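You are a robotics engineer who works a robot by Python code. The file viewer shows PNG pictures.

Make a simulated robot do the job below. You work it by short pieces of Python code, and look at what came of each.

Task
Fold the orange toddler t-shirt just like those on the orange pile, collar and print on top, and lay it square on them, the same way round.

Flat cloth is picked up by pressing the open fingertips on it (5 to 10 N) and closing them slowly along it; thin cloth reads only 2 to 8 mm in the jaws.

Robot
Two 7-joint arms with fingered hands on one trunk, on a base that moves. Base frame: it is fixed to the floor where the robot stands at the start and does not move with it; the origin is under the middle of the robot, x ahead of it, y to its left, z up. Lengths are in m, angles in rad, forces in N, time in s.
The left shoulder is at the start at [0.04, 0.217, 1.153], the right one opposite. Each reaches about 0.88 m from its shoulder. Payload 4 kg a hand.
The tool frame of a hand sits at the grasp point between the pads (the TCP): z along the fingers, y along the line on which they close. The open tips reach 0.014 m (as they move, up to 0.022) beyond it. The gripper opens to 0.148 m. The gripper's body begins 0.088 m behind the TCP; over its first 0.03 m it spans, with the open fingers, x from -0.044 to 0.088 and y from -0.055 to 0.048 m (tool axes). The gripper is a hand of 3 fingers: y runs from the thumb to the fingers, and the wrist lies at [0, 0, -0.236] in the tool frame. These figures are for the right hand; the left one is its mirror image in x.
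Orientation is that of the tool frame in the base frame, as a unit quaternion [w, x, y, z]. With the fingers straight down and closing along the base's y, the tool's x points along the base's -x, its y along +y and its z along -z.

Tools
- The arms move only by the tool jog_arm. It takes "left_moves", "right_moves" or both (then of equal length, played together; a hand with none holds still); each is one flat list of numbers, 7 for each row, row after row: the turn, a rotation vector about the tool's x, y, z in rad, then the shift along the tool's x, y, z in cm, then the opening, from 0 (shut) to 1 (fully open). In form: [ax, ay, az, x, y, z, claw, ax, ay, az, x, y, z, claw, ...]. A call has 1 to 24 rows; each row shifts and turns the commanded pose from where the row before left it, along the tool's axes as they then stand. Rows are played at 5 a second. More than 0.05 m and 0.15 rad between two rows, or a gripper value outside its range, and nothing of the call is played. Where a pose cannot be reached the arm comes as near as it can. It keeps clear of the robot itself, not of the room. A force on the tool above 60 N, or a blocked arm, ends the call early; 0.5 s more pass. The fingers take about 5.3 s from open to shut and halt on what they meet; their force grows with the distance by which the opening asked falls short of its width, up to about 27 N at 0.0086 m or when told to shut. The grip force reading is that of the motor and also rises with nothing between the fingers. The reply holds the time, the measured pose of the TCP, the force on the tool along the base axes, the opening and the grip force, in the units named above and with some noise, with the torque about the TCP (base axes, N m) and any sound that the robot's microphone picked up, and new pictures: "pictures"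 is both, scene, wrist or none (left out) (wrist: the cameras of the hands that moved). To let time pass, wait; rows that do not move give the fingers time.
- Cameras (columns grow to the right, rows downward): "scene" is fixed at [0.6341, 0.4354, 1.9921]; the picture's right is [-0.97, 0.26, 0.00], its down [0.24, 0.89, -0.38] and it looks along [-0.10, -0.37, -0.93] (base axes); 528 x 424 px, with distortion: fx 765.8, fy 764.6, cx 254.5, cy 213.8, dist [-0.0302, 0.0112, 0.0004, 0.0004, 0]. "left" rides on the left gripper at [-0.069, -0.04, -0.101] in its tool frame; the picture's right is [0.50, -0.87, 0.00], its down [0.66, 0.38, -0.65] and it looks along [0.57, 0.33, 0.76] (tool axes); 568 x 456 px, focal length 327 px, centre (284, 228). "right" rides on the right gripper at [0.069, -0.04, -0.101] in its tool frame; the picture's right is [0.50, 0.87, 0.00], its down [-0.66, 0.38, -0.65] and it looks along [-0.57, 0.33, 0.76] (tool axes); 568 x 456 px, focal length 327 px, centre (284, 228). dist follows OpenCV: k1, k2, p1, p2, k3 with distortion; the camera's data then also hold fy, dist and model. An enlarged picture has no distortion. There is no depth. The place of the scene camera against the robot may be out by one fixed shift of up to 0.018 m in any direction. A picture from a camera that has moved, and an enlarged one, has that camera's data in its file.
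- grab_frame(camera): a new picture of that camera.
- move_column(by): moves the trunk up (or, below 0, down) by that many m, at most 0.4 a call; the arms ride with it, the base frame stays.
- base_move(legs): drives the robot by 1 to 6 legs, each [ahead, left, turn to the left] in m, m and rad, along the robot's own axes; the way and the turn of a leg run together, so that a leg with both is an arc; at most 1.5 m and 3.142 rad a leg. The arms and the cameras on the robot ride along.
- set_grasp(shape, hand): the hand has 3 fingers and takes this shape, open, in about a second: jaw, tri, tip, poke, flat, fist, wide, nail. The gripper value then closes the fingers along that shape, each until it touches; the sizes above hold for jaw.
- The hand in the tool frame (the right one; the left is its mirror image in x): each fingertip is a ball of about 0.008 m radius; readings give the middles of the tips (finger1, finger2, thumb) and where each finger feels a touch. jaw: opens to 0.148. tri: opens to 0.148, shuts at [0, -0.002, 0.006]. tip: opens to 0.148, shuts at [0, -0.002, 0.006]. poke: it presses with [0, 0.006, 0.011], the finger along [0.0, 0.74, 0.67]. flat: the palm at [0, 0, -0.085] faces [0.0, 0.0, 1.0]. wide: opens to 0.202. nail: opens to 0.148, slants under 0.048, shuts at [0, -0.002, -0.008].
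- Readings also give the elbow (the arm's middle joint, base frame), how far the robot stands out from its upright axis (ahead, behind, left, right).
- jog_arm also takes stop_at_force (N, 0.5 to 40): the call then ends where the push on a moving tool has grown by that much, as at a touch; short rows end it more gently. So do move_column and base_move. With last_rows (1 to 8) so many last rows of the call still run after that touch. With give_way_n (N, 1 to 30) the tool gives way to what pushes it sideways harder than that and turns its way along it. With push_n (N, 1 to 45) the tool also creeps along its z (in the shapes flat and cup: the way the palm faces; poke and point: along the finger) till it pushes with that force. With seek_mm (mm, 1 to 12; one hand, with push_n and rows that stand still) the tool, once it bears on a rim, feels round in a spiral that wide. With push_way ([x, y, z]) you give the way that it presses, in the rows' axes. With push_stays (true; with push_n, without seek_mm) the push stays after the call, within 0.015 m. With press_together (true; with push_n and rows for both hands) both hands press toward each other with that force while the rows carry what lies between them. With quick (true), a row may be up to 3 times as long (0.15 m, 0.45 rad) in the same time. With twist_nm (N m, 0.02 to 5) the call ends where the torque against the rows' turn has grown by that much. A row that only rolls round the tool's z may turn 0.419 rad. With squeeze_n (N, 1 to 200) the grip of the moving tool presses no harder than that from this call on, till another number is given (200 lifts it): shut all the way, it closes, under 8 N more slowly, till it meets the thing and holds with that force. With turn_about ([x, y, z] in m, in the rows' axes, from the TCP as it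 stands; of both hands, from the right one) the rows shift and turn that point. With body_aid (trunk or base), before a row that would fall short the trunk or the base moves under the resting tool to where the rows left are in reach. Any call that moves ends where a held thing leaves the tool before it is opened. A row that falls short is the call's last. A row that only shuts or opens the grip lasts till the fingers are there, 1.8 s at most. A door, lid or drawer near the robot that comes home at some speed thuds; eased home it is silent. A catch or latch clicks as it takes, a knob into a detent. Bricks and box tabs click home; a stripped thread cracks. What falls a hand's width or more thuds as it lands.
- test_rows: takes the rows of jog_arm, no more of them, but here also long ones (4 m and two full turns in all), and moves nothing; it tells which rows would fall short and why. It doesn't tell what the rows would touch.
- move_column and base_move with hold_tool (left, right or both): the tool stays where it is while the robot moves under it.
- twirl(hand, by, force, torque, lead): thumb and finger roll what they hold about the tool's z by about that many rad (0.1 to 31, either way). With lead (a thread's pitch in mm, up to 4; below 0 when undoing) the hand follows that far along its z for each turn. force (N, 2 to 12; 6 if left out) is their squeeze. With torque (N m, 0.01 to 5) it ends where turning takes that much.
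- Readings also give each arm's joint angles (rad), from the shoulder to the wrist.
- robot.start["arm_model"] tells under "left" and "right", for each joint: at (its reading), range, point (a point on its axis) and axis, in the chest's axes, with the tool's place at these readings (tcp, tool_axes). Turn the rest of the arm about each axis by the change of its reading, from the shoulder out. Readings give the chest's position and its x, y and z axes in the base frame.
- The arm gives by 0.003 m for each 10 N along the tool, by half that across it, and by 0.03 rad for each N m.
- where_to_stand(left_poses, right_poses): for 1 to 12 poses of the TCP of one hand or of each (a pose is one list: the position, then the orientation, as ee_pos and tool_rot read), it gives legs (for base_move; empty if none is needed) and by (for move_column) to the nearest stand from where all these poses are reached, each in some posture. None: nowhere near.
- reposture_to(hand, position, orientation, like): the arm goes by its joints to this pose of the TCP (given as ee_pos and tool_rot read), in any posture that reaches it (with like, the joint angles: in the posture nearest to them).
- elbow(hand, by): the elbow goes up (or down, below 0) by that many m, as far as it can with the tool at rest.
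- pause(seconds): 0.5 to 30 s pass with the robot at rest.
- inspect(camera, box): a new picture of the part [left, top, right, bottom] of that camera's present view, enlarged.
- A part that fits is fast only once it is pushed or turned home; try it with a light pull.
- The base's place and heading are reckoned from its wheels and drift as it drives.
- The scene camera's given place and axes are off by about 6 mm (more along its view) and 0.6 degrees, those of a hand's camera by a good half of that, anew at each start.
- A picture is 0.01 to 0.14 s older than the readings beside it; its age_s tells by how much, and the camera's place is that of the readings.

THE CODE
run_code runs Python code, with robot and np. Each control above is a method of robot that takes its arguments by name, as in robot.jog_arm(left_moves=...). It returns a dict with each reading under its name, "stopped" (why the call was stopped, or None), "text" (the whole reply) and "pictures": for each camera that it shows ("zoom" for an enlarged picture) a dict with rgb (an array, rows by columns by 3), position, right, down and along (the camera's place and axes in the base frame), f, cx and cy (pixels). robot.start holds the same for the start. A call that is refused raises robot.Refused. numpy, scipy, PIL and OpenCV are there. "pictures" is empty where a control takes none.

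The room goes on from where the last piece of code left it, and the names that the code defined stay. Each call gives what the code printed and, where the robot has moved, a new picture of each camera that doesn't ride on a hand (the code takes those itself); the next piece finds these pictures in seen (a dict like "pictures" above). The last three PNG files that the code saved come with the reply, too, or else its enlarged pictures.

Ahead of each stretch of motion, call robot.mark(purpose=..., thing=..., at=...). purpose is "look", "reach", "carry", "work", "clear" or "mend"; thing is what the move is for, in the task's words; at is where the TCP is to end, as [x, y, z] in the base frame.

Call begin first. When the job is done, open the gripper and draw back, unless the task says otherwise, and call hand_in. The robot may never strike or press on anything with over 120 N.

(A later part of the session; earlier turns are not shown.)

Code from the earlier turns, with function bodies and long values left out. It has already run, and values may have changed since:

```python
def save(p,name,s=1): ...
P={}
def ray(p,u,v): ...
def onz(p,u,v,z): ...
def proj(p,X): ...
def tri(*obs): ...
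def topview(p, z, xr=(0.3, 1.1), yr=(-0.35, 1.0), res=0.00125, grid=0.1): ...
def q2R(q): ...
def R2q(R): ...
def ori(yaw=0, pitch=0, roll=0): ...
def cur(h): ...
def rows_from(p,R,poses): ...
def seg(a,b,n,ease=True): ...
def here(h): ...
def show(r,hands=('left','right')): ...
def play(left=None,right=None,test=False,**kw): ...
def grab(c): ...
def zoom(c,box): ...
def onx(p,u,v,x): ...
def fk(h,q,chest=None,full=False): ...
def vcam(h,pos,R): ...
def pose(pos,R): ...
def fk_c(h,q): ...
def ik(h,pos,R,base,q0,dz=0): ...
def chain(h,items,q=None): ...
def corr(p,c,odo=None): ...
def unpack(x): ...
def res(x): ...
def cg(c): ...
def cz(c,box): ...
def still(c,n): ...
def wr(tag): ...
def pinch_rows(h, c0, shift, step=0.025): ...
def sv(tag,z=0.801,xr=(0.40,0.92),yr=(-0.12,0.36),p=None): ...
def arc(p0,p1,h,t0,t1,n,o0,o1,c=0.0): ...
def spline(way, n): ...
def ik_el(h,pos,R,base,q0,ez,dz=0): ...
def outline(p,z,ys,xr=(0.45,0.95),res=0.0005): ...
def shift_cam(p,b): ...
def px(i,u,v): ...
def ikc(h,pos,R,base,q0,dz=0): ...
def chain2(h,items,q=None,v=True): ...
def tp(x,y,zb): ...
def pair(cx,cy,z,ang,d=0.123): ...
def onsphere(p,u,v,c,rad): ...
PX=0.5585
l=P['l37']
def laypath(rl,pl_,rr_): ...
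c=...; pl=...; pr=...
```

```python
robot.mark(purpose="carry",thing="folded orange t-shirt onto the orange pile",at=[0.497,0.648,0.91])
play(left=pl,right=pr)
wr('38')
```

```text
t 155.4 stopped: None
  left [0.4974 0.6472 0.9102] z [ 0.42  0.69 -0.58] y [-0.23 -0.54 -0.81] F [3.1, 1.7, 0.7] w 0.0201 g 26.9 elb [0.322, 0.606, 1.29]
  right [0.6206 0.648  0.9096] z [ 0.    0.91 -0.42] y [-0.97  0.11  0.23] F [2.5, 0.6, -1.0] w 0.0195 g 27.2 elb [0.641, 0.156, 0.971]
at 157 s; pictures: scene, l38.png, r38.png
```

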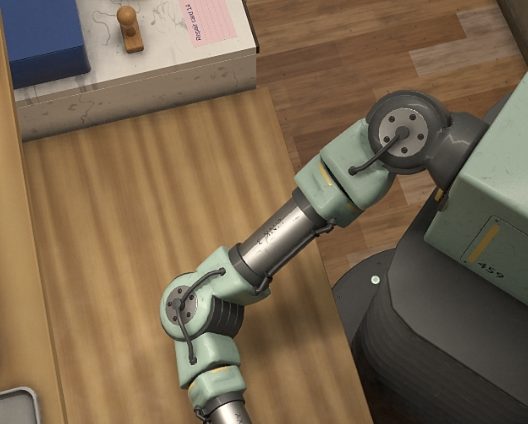

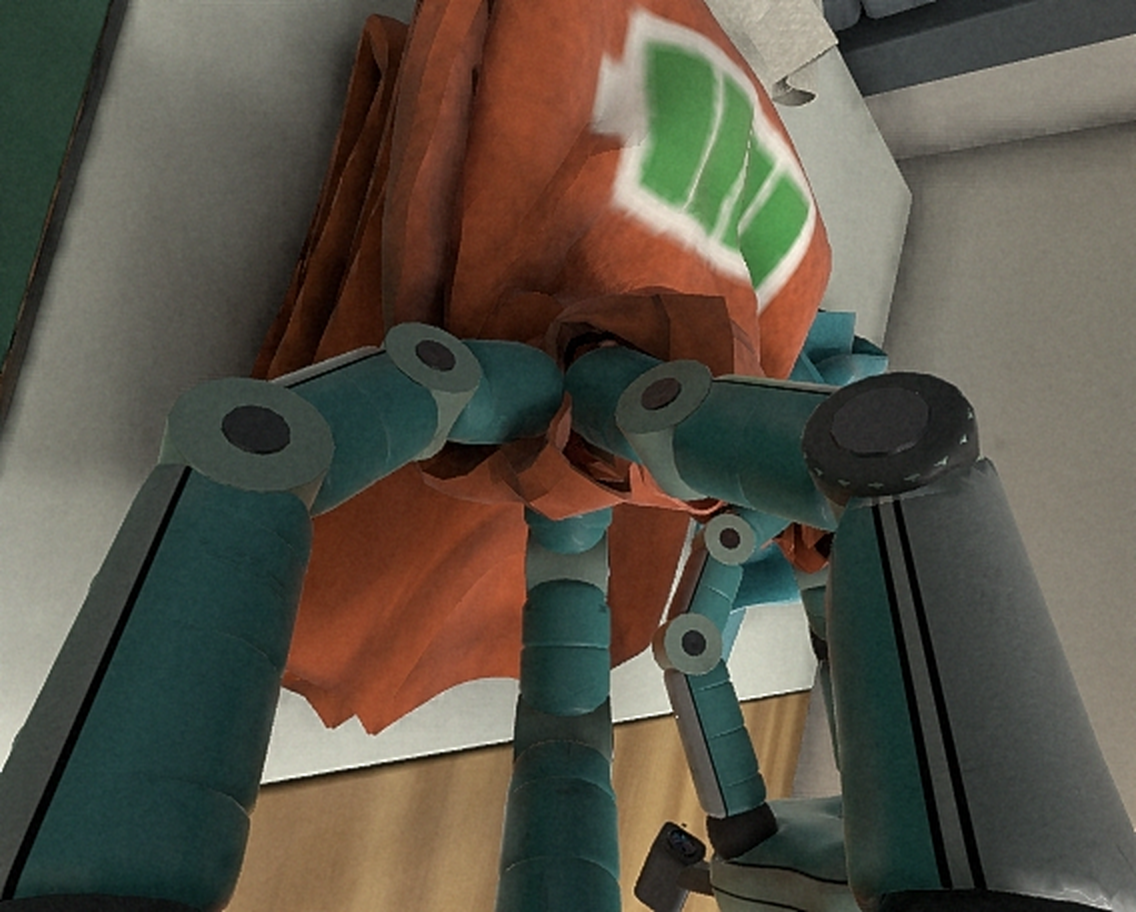

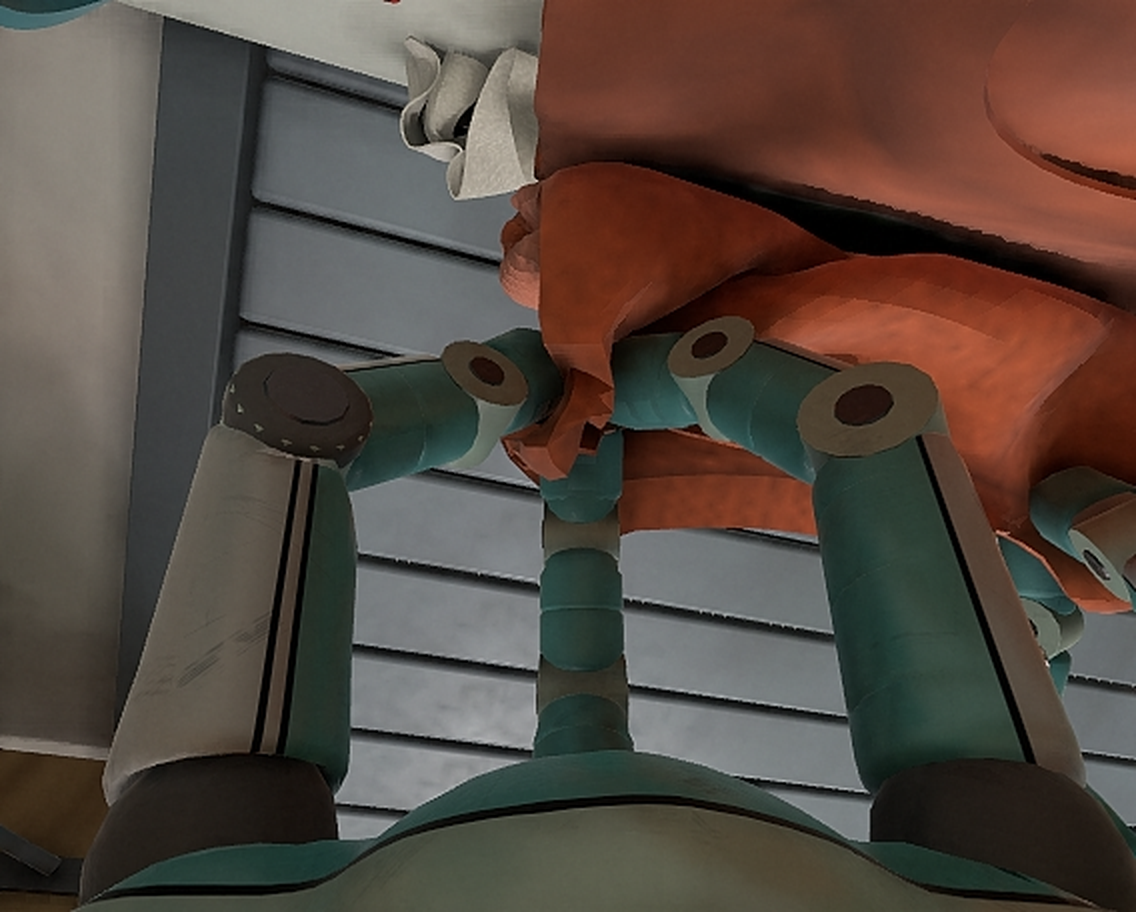

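```python
p=P['l38']
print(p['position'],p['along'],p['right'],p['down'])
for nm,(u,v),zs in [('pile corner',(372,15),(0.83,0.853)),('pile side',(255,370),(0.80,0.83,0.853)),('collar tip',(378,733),(0.84,0.853)),('shoulder',(283,683),(0.84,0.853)),('pk near top',(420,0),(0.86,0.87,0.88)),('pk near mid',(383,230),(0.86,0.87,0.88,0.89)),('print corner',(635,10),(0.88,0.89,0.9)),('print c2',(612,205),(0.89,0.9,0.91)),('pk far',(700,0),(0.87,0.88,0.89))]:
    print(nm,[np.round(onz(p,u/2,v/2,z),3).tolist() for z in zs])
import inspect
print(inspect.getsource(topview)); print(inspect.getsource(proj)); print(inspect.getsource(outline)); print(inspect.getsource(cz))
print([k for k in P.keys()])
```

```text
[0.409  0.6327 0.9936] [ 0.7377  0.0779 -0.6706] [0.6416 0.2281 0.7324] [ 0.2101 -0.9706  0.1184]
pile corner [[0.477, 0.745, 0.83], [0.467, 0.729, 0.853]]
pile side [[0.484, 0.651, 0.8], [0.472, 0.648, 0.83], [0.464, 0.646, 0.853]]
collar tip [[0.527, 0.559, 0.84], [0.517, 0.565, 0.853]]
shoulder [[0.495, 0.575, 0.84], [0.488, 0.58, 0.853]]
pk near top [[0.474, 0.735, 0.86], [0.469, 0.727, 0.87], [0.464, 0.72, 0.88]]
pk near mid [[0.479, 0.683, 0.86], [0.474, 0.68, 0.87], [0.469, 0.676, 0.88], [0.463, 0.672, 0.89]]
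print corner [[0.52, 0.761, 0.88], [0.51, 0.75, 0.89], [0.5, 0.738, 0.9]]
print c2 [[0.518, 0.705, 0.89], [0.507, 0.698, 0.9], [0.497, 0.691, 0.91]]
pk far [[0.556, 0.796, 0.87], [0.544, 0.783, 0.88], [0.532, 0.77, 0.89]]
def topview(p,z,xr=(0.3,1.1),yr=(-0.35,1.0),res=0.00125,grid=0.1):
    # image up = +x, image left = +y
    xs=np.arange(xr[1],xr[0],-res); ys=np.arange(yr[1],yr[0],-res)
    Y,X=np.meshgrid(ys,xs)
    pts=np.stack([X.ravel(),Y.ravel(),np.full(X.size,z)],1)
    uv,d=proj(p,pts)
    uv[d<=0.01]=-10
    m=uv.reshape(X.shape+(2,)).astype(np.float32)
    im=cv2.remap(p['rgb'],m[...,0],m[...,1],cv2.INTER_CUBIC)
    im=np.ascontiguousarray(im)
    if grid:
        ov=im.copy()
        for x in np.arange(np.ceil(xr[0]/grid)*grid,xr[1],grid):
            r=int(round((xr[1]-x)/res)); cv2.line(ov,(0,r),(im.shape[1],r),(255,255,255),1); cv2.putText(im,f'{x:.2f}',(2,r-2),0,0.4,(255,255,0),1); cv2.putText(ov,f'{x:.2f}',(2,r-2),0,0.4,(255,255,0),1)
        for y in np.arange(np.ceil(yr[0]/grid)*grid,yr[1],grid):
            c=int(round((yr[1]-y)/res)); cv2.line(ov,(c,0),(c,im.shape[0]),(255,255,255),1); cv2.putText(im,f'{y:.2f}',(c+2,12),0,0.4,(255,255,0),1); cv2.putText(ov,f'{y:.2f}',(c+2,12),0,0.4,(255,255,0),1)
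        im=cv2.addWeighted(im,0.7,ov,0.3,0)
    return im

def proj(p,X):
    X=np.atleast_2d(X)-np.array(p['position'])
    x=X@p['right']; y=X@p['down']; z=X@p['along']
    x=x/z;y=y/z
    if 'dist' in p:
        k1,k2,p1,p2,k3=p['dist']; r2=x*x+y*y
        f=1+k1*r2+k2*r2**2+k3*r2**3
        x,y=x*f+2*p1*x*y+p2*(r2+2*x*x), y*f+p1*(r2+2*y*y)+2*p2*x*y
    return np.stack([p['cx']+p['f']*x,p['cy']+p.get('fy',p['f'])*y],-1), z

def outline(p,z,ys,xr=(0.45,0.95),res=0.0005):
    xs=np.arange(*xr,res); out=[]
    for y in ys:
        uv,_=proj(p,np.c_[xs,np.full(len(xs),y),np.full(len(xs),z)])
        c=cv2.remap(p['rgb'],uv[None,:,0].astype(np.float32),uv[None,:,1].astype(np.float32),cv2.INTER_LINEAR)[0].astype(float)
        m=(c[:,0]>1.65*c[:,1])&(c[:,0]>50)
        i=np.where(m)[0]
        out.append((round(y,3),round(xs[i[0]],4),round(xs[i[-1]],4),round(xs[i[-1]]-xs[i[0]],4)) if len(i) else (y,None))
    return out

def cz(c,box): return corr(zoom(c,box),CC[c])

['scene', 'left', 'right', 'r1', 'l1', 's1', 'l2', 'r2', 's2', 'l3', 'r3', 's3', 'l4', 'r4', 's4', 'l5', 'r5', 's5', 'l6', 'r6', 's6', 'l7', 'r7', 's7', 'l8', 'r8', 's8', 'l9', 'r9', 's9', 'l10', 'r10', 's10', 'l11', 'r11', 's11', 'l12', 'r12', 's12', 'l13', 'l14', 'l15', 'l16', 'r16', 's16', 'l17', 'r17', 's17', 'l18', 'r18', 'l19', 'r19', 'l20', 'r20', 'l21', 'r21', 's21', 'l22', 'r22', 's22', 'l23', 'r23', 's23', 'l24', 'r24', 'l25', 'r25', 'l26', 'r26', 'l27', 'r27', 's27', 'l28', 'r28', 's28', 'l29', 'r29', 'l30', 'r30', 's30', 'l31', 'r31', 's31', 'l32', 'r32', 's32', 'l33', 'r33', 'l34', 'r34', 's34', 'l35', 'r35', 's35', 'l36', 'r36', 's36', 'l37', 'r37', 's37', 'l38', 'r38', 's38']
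at 157 s; pictures: none, as the robot has not moved
```

```python
for k in P:
    if k[0] in 'lr' and k[1:].isdigit() and int(k[1:])<27: print(k,np.round(P[k]['position'],3),np.round(P[k]['along'],2))
from PIL import Image
save(P['l37'],'a.png',2); save(P['l36'],'b.png',2)
```

```text
r1 [ 0.378 -0.096  1.118] [ 0.94  0.33 -0.08]
l1 [0.598 0.457 1.166] [-0.17  0.59 -0.79]
l2 [0.537 0.178 1.   ] [-0.58  0.3  -0.76]
r2 [ 0.574 -0.08   1.002] [-0.33  0.57 -0.76]
l3 [0.535 0.18  0.912] [-0.59  0.28 -0.76]
r3 [ 0.584 -0.086  0.923] [-0.34  0.56 -0.76]
l4 [0.546 0.188 0.909] [-0.59  0.28 -0.76]
r4 [ 0.598 -0.079  0.92 ] [-0.34  0.56 -0.76]
l5 [0.681 0.18  0.976] [-0.72  0.29 -0.64]
r5 [ 0.66  -0.088  0.944] [-0.51  0.56 -0.65]
l6 [0.692 0.185 1.012] [-0.73  0.29 -0.62]
r6 [ 0.666 -0.094  0.963] [-0.52  0.56 -0.64]
l7 [0.774 0.184 0.936] [-0.83  0.28 -0.49]
r7 [ 0.727 -0.095  0.902] [-0.74  0.55 -0.38]
l8 [0.64  0.186 0.968] [-0.65  0.29 -0.7 ]
r8 [ 0.636 -0.097  0.943] [-0.53  0.56 -0.64]
l9 [0.723 0.187 0.909] [-0.82  0.28 -0.49]
r9 [ 0.711 -0.097  0.888] [-0.73  0.56 -0.38]
l10 [0.784 0.17  0.892] [-0.81  0.28 -0.51]
r10 [ 0.725 -0.097  0.878] [-0.74  0.56 -0.38]
l11 [0.724 0.187 0.888] [-0.84  0.29 -0.45]
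r11 [ 0.716 -0.097  0.879] [-0.73  0.56 -0.39]
l12 [0.544 0.193 0.981] [-0.58  0.29 -0.76]
r12 [ 0.601 -0.092  0.933] [-0.35  0.56 -0.75]
l13 [0.547 0.279 0.912] [-0.56 -0.33 -0.76]
l14 [0.552 0.276 0.909] [-0.56 -0.33 -0.76]
l15 [0.524 0.288 0.929] [-0.57 -0.32 -0.76]
l16 [0.732 0.297 0.889] [-0.85 -0.33 -0.41]
r16 [ 0.699 -0.09   0.878] [-0.75  0.56 -0.36]
l17 [0.743 0.299 0.99 ] [-0.63 -0.32 -0.7 ]
r17 [ 0.703 -0.091  1.003] [-0.41  0.56 -0.72]
l18 [0.928 0.273 0.973] [-0.61 -0.21 -0.76]
r18 [ 0.857 -0.076  0.983] [-0.5   0.43 -0.76]
l19 [0.921 0.273 0.912] [-0.62 -0.21 -0.76]
r19 [ 0.856 -0.072  0.922] [-0.5   0.44 -0.75]
l20 [0.907 0.269 0.908] [-0.61 -0.21 -0.76]
r20 [ 0.854 -0.062  0.919] [-0.49  0.43 -0.75]
l21 [0.711 0.28  0.947] [-0.28 -0.36 -0.89]
r21 [ 0.729 -0.087  0.938] [-0.02  0.57 -0.82]
l22 [0.718 0.268 0.997] [-0.61 -0.21 -0.76]
r22 [ 0.769 -0.08   1.007] [-0.5   0.43 -0.75]
l23 [0.551 0.008 0.964] [ 0.45 -0.47 -0.76]
r23 [ 0.795 -0.111  0.963] [-0.45  0.6  -0.66]
l24 [0.551 0.006 0.913] [ 0.45 -0.48 -0.75]
r24 [ 0.789 -0.113  0.913] [-0.45  0.61 -0.66]
l25 [0.56  0.019 0.908] [ 0.45 -0.48 -0.75]
r25 [ 0.778 -0.101  0.908] [-0.45  0.61 -0.65]
l26 [0.555 0.072 0.962] [ 0.46 -0.51 -0.73]
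r26 [ 0.78  -0.047  0.965] [-0.47  0.57 -0.67]
at 157 s; pictures: a.png, b.png
```

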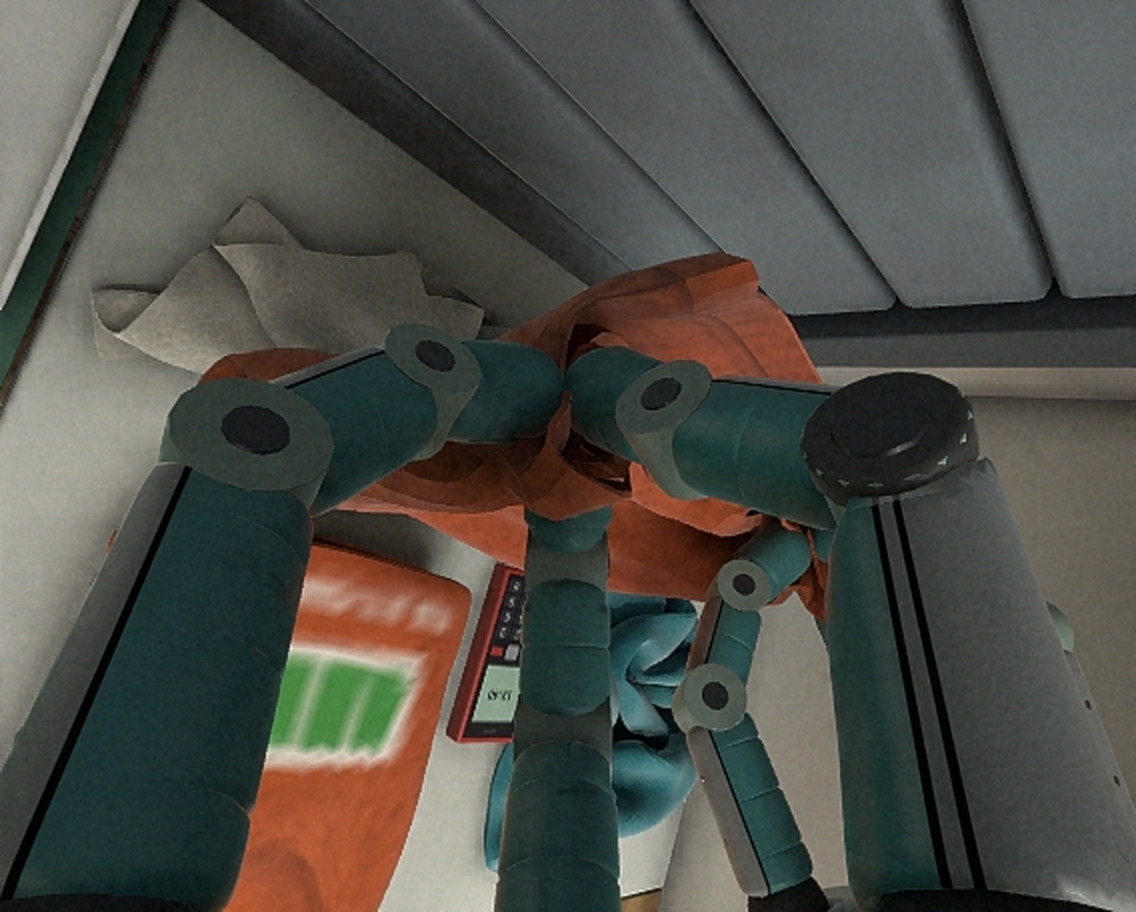

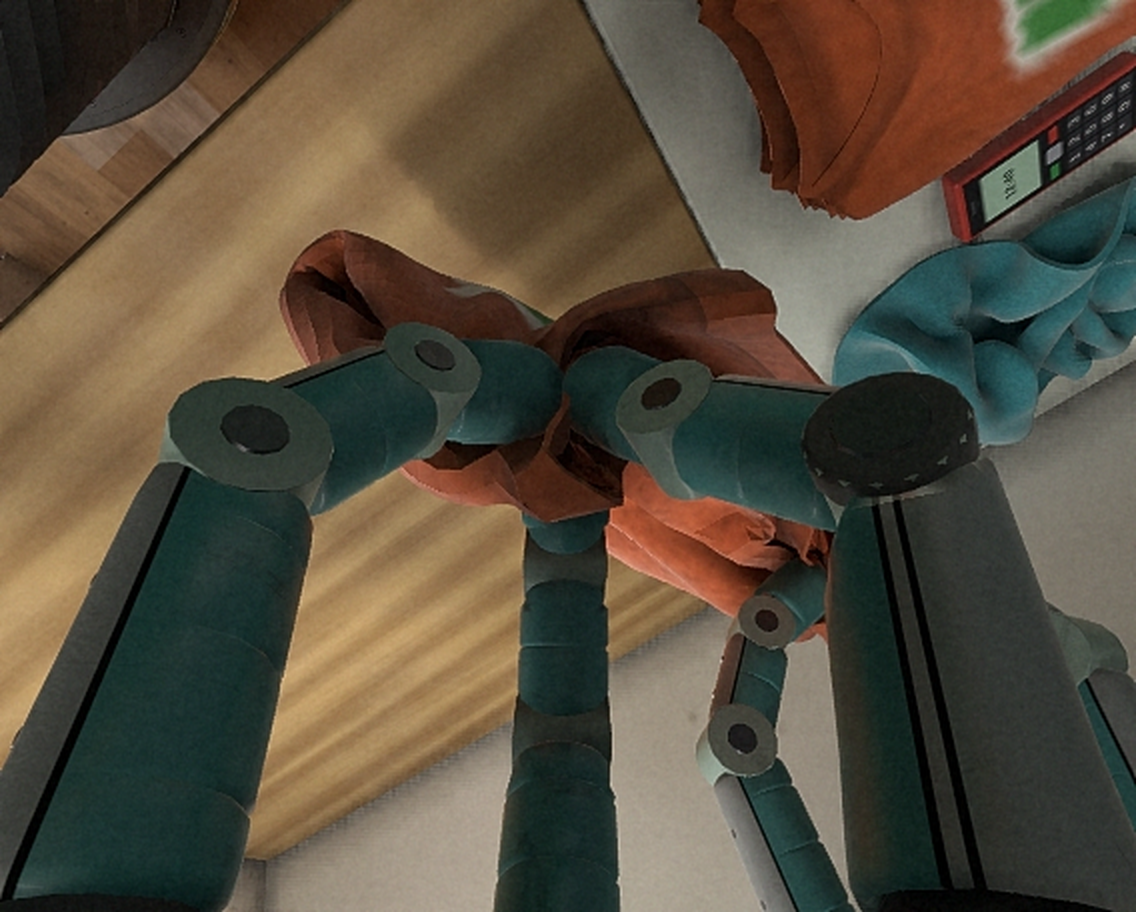

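```python
p=P['l37']
for nm,(u,v) in [('print bot far',(425,650)),('print top far',(385,772)),('fold far',(465,590)),('fold mid',(320,545))]:
    print(nm,np.round(onz(p,u/2,v/2,0.853),3))
im=topview(P['l1'],0.853,xr=(0.42,0.72),yr=(0.5,0.85),res=0.0004,grid=0.02)
Image.fromarray(im).save('a.png')
im=topview(P['l38'],0.885,xr=(0.42,0.72),yr=(0.5,0.85),res=0.0004,grid=0.02)
Image.fromarray(im).save('b.png')
z=cz('right',[150,0,568,300]); save(z,'c.png',1)
```

```text
print bot far [0.618 0.725 0.853]
print top far [0.618 0.665 0.853]
fold far [0.631 0.758 0.853]
fold mid [0.547 0.763 0.853]
at 161 s; pictures: a.png, b.png, c.png
```

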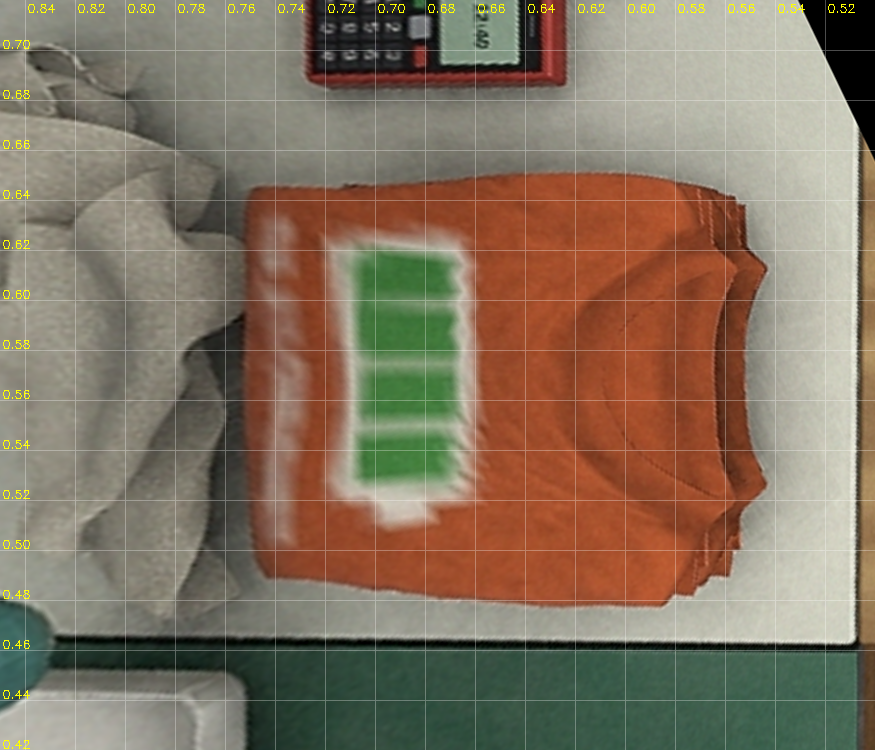

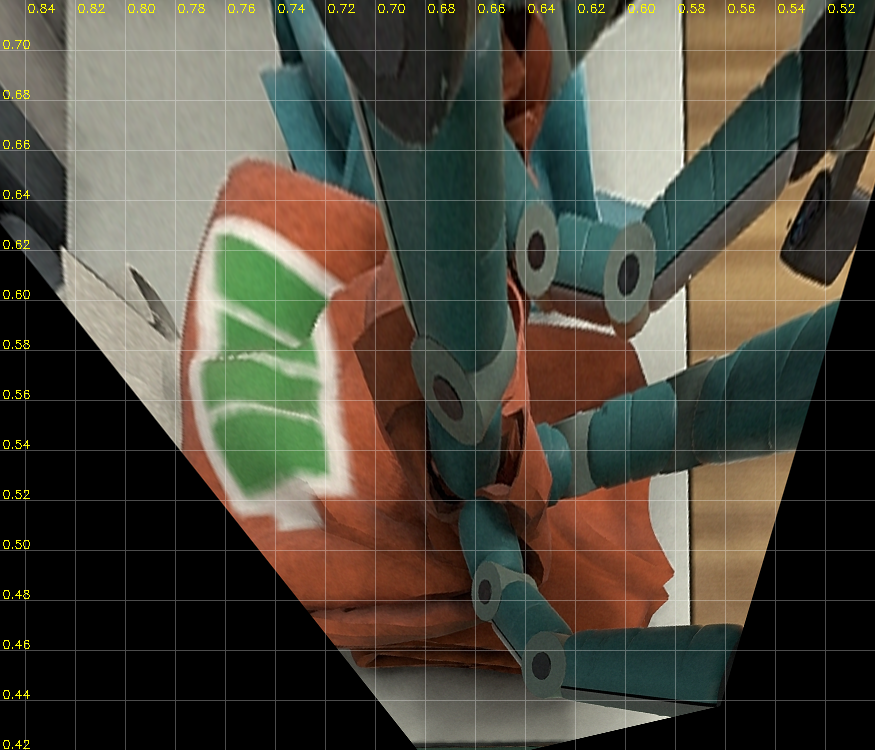

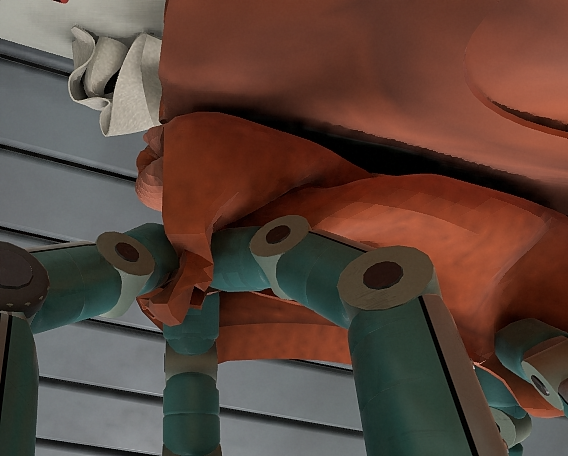

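```python
print(tri((P['l38'],832/2,250/2),(P['r38'],505/2,260/2)))
L1=(np.array([0.4965,0.626,0.895]),ori(165,25,50),0.0); R1=(np.array([0.6205,0.626,0.893]),ori(75,0,65),0.0)
pl=seg(here('left'),L1,6); pr=seg(here('right'),R1,6)
r=play(left=pl,right=pr,test=True)
if 'every row is in reach' in r['text'].lower():
    robot.mark(purpose="carry",thing="folded orange t-shirt onto the orange pile",at=[0.4965,0.626,0.895])
    play(left=pl,right=pr); wr('39')
```

```text
(array([0.642 , 0.7524, 0.8878]), [0.002382713888592515, 0.002382713888592505])
every row is in reach
left fingertips at the last pose, as now bent (base frame): [[0.489, 0.63, 0.89], [0.505, 0.621, 0.892], [0.499, 0.632, 0.902]]
right fingertips at the last pose, as now bent (base frame): [[0.613, 0.624, 0.887], [0.618, 0.631, 0.899], [0.632, 0.628, 0.889]]
t 167.2 stopped: None
  left [0.4965 0.6256 0.8947] z [ 0.42  0.7  -0.58] y [-0.24 -0.53 -0.81] F [3.1, 1.1, 0.4] w 0.0201 g 27.7 elb [0.341, 0.591, 1.275]
  right [0.6205 0.6259 0.8931] z [ 0.    0.91 -0.42] y [-0.97  0.11  0.23] F [2.5, 1.5, -0.7] w 0.0195 g 27.0 elb [0.64, 0.133, 0.958]
at 168 s; pictures: scene, l39.png, r39.png
```

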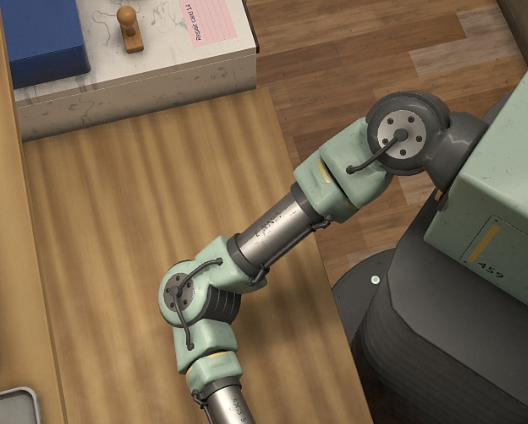

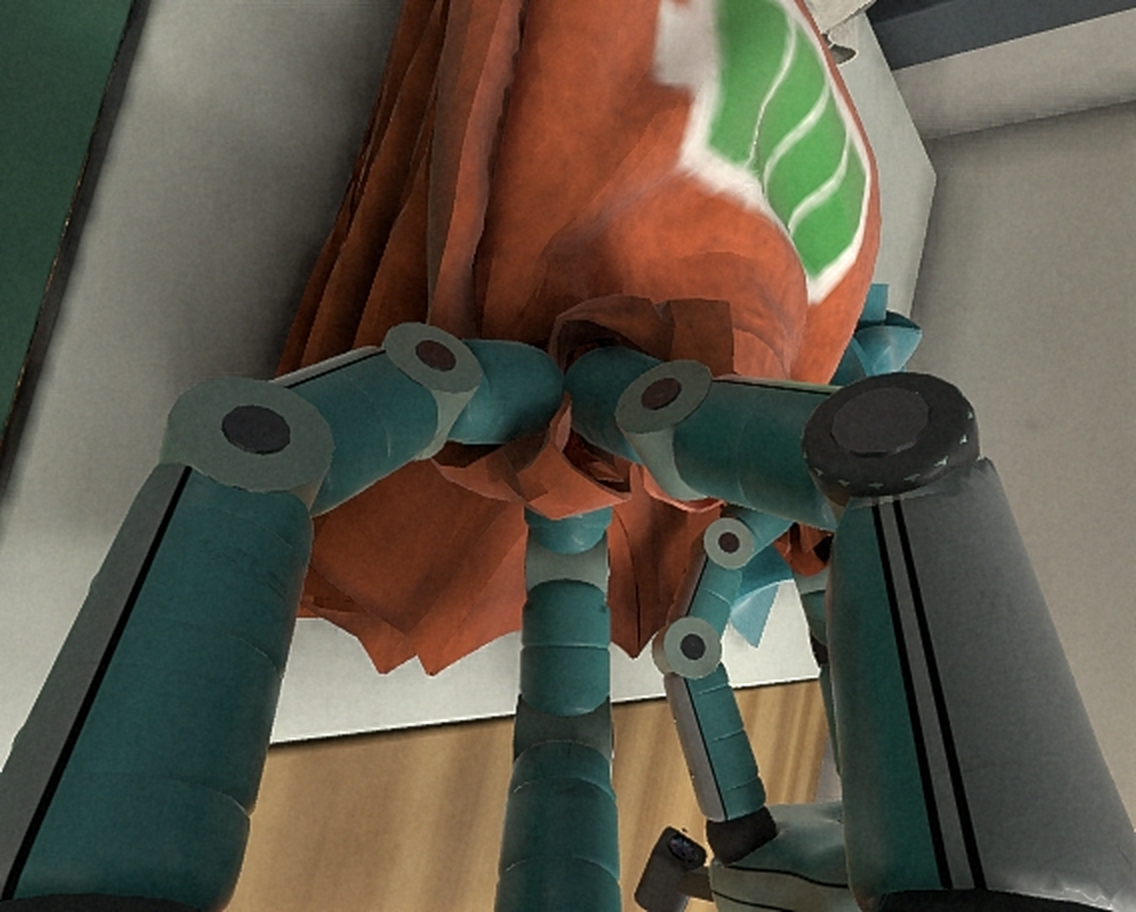

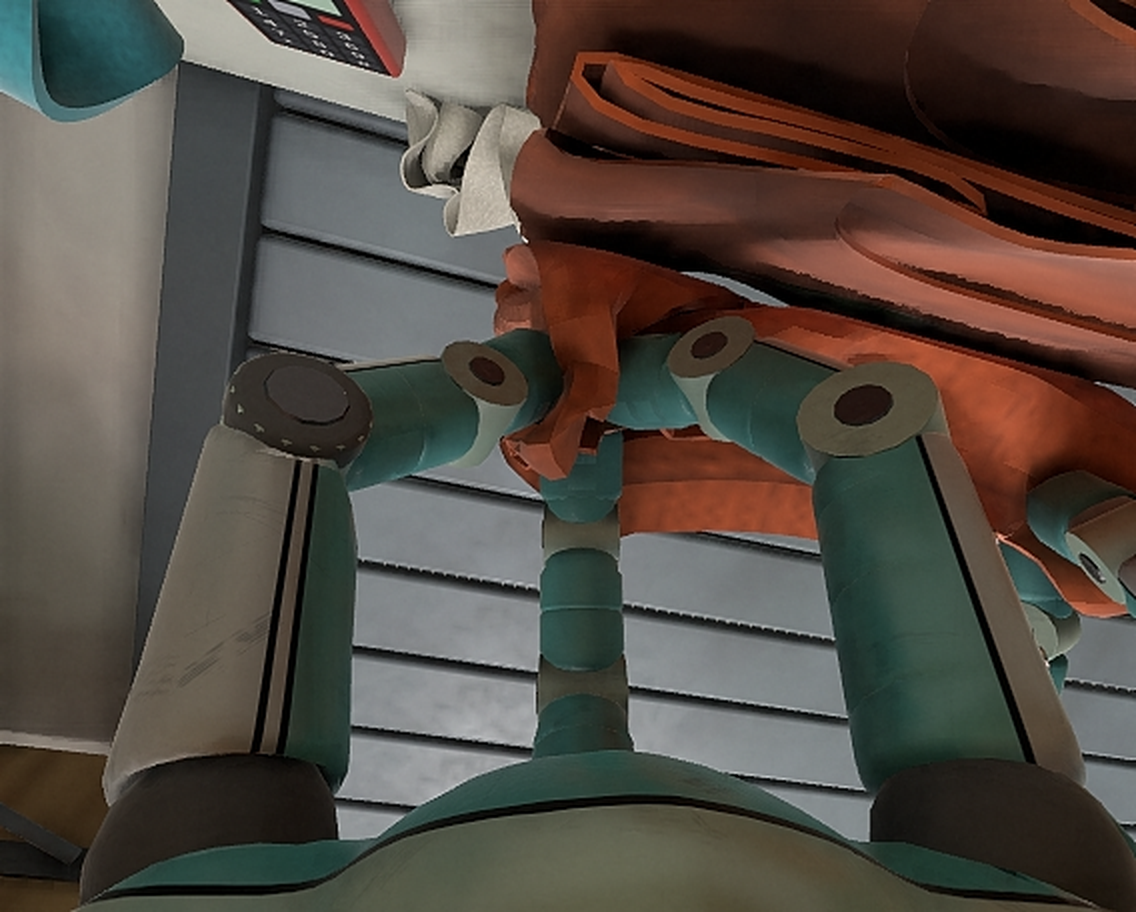

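```python
robot.mark(purpose="clear",thing="folded orange t-shirt on the pile",at=[0.4965,0.624,0.896])
L1=(np.array([0.4965,0.624,0.897]),ori(165,23,46),0.2); R1=(np.array([0.6205,0.624,0.896]),ori(75,0,59),0.2)
pl=seg(here('left'),L1,6,ease=False); pr=seg(here('right'),R1,6,ease=False)
r=play(left=pl,right=pr,test=True)
if 'every row is in reach' in r['text'].lower():
    play(left=pl,right=pr); wr('40')
```

```text
every row is in reach
left fingertips at the last pose, as now bent (base frame): [[0.489, 0.628, 0.893], [0.505, 0.62, 0.894], [0.499, 0.631, 0.904]]
right fingertips at the last pose, as now bent (base frame): [[0.613, 0.622, 0.89], [0.618, 0.63, 0.902], [0.632, 0.625, 0.892]]
t 170.7 stopped: None
  left [0.4964 0.6251 0.8966] z [ 0.39  0.66 -0.64] y [-0.24 -0.6  -0.77] F [2.3, 0.6, 0.4] w 0.0301 g 0.0 elb [0.328, 0.603, 1.282]
  right [0.6196 0.6244 0.8956] z [-0.    0.86 -0.51] y [-0.96  0.13  0.23] F [2.5, 0.8, -1.7] w 0.0295 g 0.1 elb [0.65, 0.145, 0.98]
at 171 s; pictures: scene, l40.png, r40.png
```

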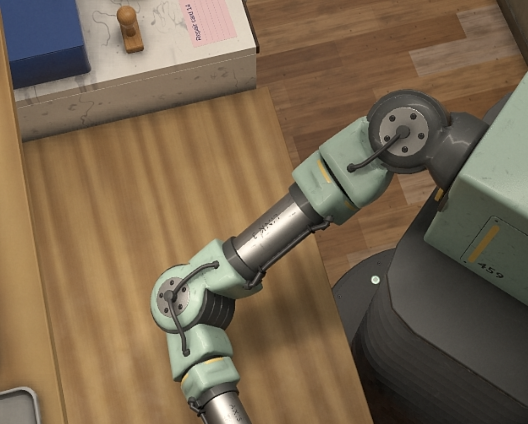

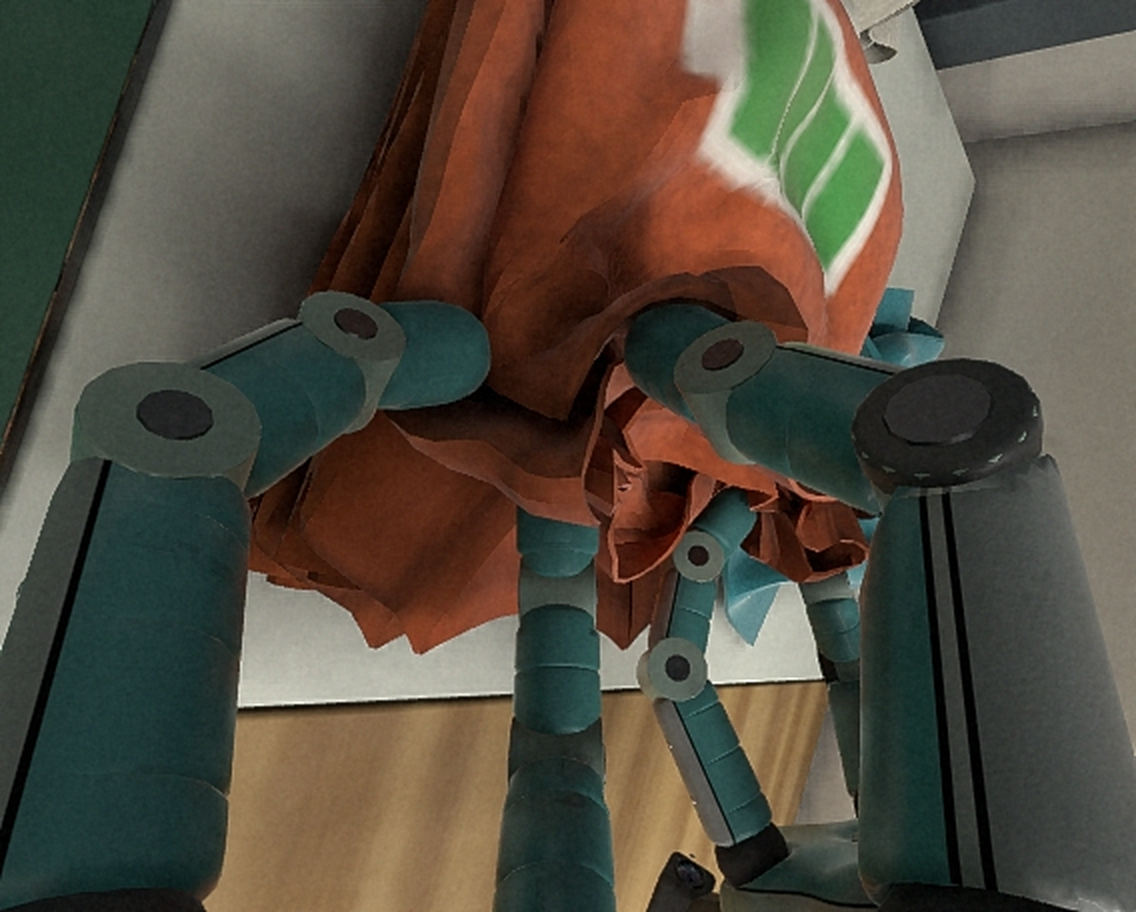

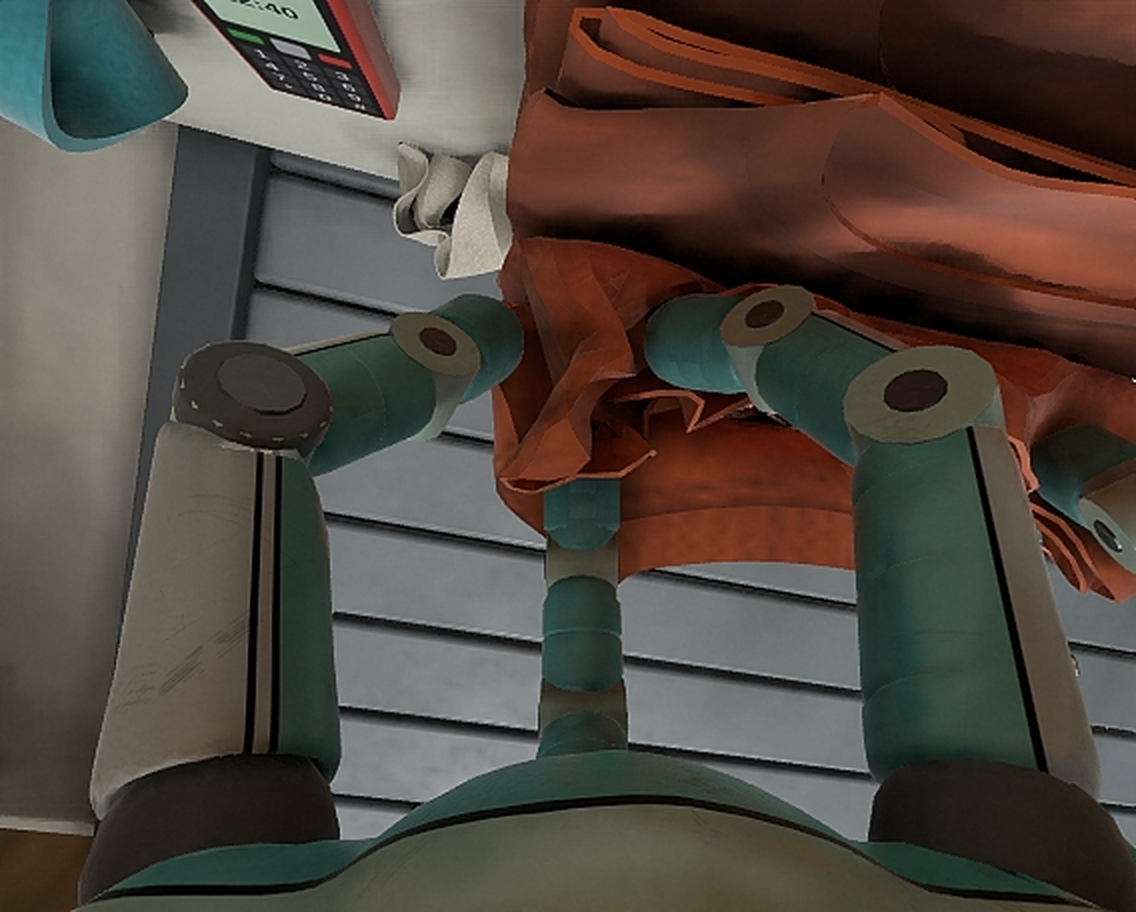

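```python
robot.mark(purpose="clear",thing="folded orange t-shirt on the pile",at=[0.4965,0.565,0.905])
pl=spline([(cur('left')[0],(165,23,46),0.2),((0.4965,0.595,0.895),(165,21,41),0.22),((0.4965,0.565,0.903),(165,19,34),0.22)],10)
pr=spline([(cur('right')[0],(75,0,59),0.2),((0.6205,0.595,0.894),(75,0,51),0.22),((0.6205,0.565,0.903),(75,0,40),0.22)],10)
r=play(left=pl,right=pr,test=True)
if 'every row is in reach' in r['text'].lower():
    play(left=pl,right=pr); wr('41')
```

```text
every row is in reach
left fingertips at the last pose, as now bent (base frame): [[0.477, 0.567, 0.889], [0.513, 0.551, 0.894], [0.504, 0.585, 0.913]]
right fingertips at the last pose, as now bent (base frame): [[0.605, 0.556, 0.889], [0.615, 0.586, 0.914], [0.643, 0.564, 0.896]]
t 173.5 stopped: None
  left [0.4963 0.5644 0.9032] z [ 0.32  0.52 -0.79] y [-0.25 -0.76 -0.61] F [1.6, 1.0, 0.3] w 0.0316 g 0.0 elb [0.319, 0.611, 1.287]
  right [0.6215 0.5649 0.9037] z [ 0.    0.64 -0.77] y [-0.97  0.2   0.17] F [1.5, 0.6, -1.5] w 0.031 g 0.0 elb [0.681, 0.142, 1.052]
at 174 s; pictures: scene, l41.png, r41.png
```

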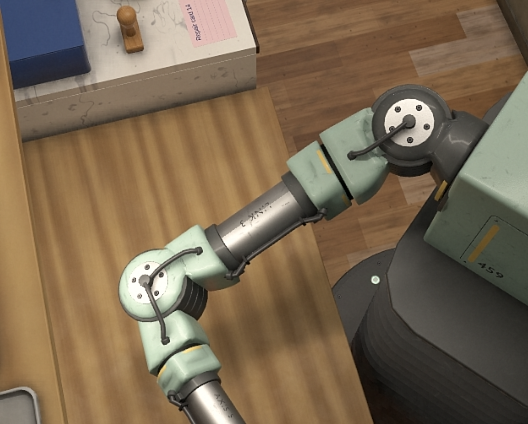

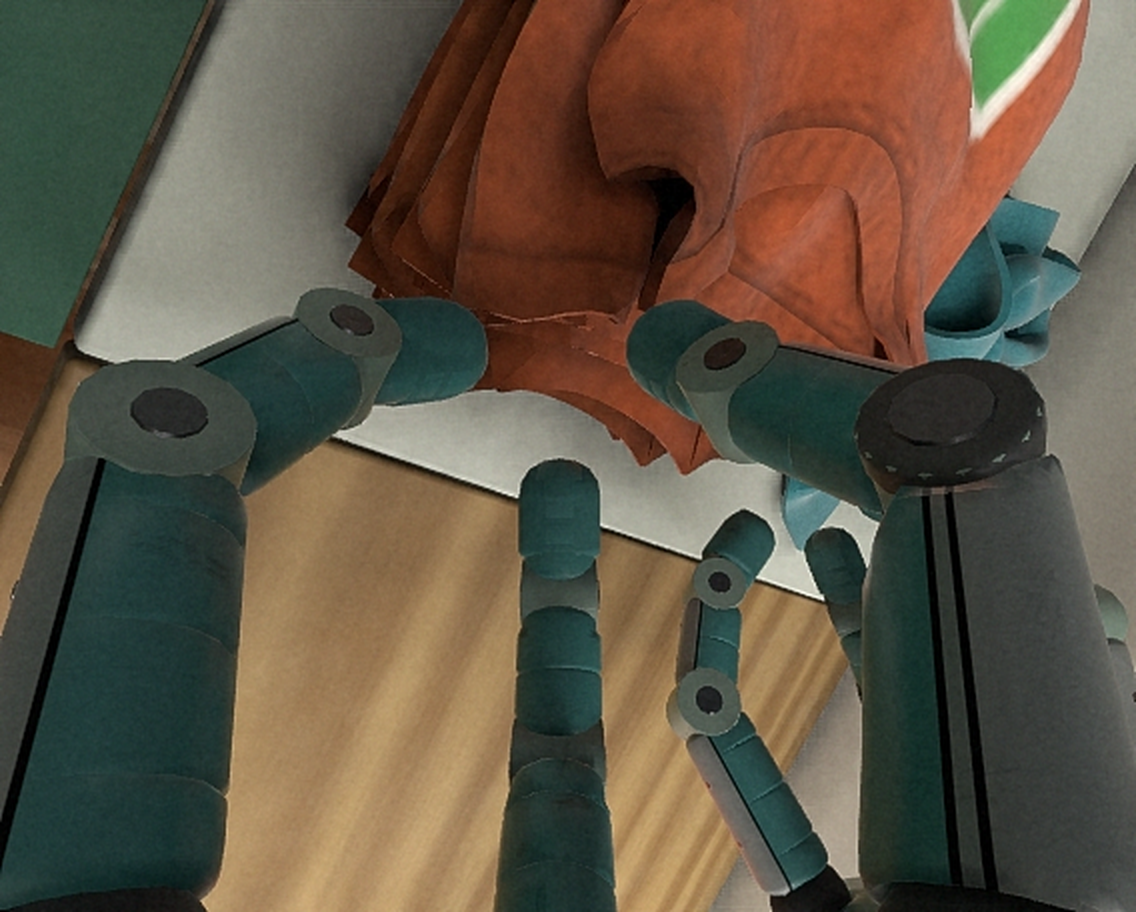

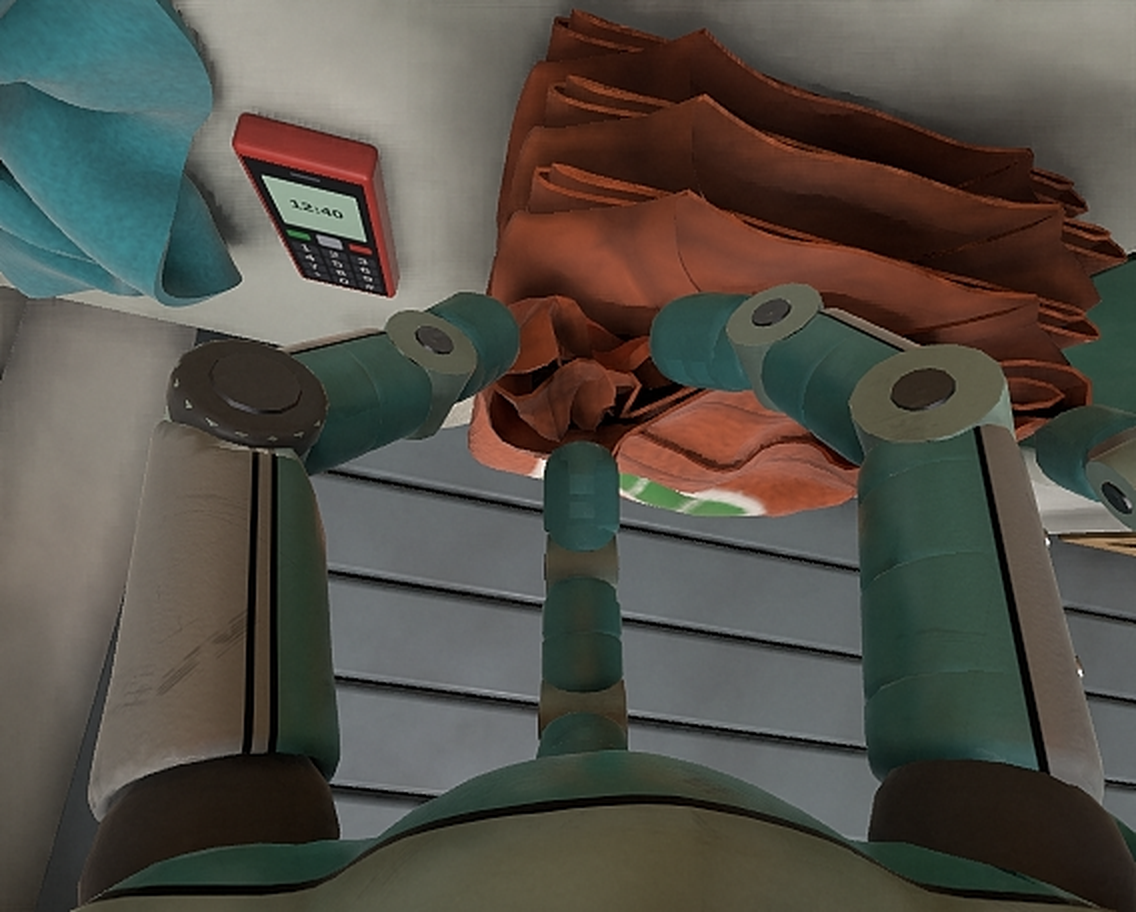

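```python
robot.mark(purpose="clear",thing="folded orange t-shirt on the pile",at=[0.49,0.60,1.01])
pl=spline([(cur('left')[0],(165,19,34),0.22),((0.495,0.565,0.95),(165,14,27),0.38),((0.49,0.60,1.01),(165,6,20),0.6)],12)
pr=spline([(cur('right')[0],(75,0,40),0.22),((0.63,0.555,0.95),(75,0,26),0.38),((0.66,0.565,1.01),(75,0,10),0.6)],12)
r=play(left=pl,right=pr,test=True)
if 'every row is in reach' in r['text'].lower():
    play(left=pl,right=pr); wr('42')
```

```text
every row is in reach
left fingertips at the last pose, as now bent (base frame): [[0.467, 0.597, 1.0], [0.507, 0.585, 1.0], [0.496, 0.623, 1.013]]
right fingertips at the last pose, as now bent (base frame): [[0.642, 0.549, 1.002], [0.653, 0.589, 1.009], [0.683, 0.56, 1.003]]
t 176.4 stopped: None
  left [0.4892 0.5998 1.0103] z [ 0.11  0.35 -0.93] y [-0.26 -0.9  -0.36] F [1.1, 0.3, 0.3] w 0.089 g 0.1 elb [0.239, 0.64, 1.35]
  right [0.6593 0.5662 1.0099] z [-0.    0.17 -0.98] y [-0.97  0.25  0.04] F [0.1, -0.2, -0.8] w 0.0893 g 0.0 elb [0.649, 0.244, 1.207]
at 176 s; pictures: scene, l42.png, r42.png
```

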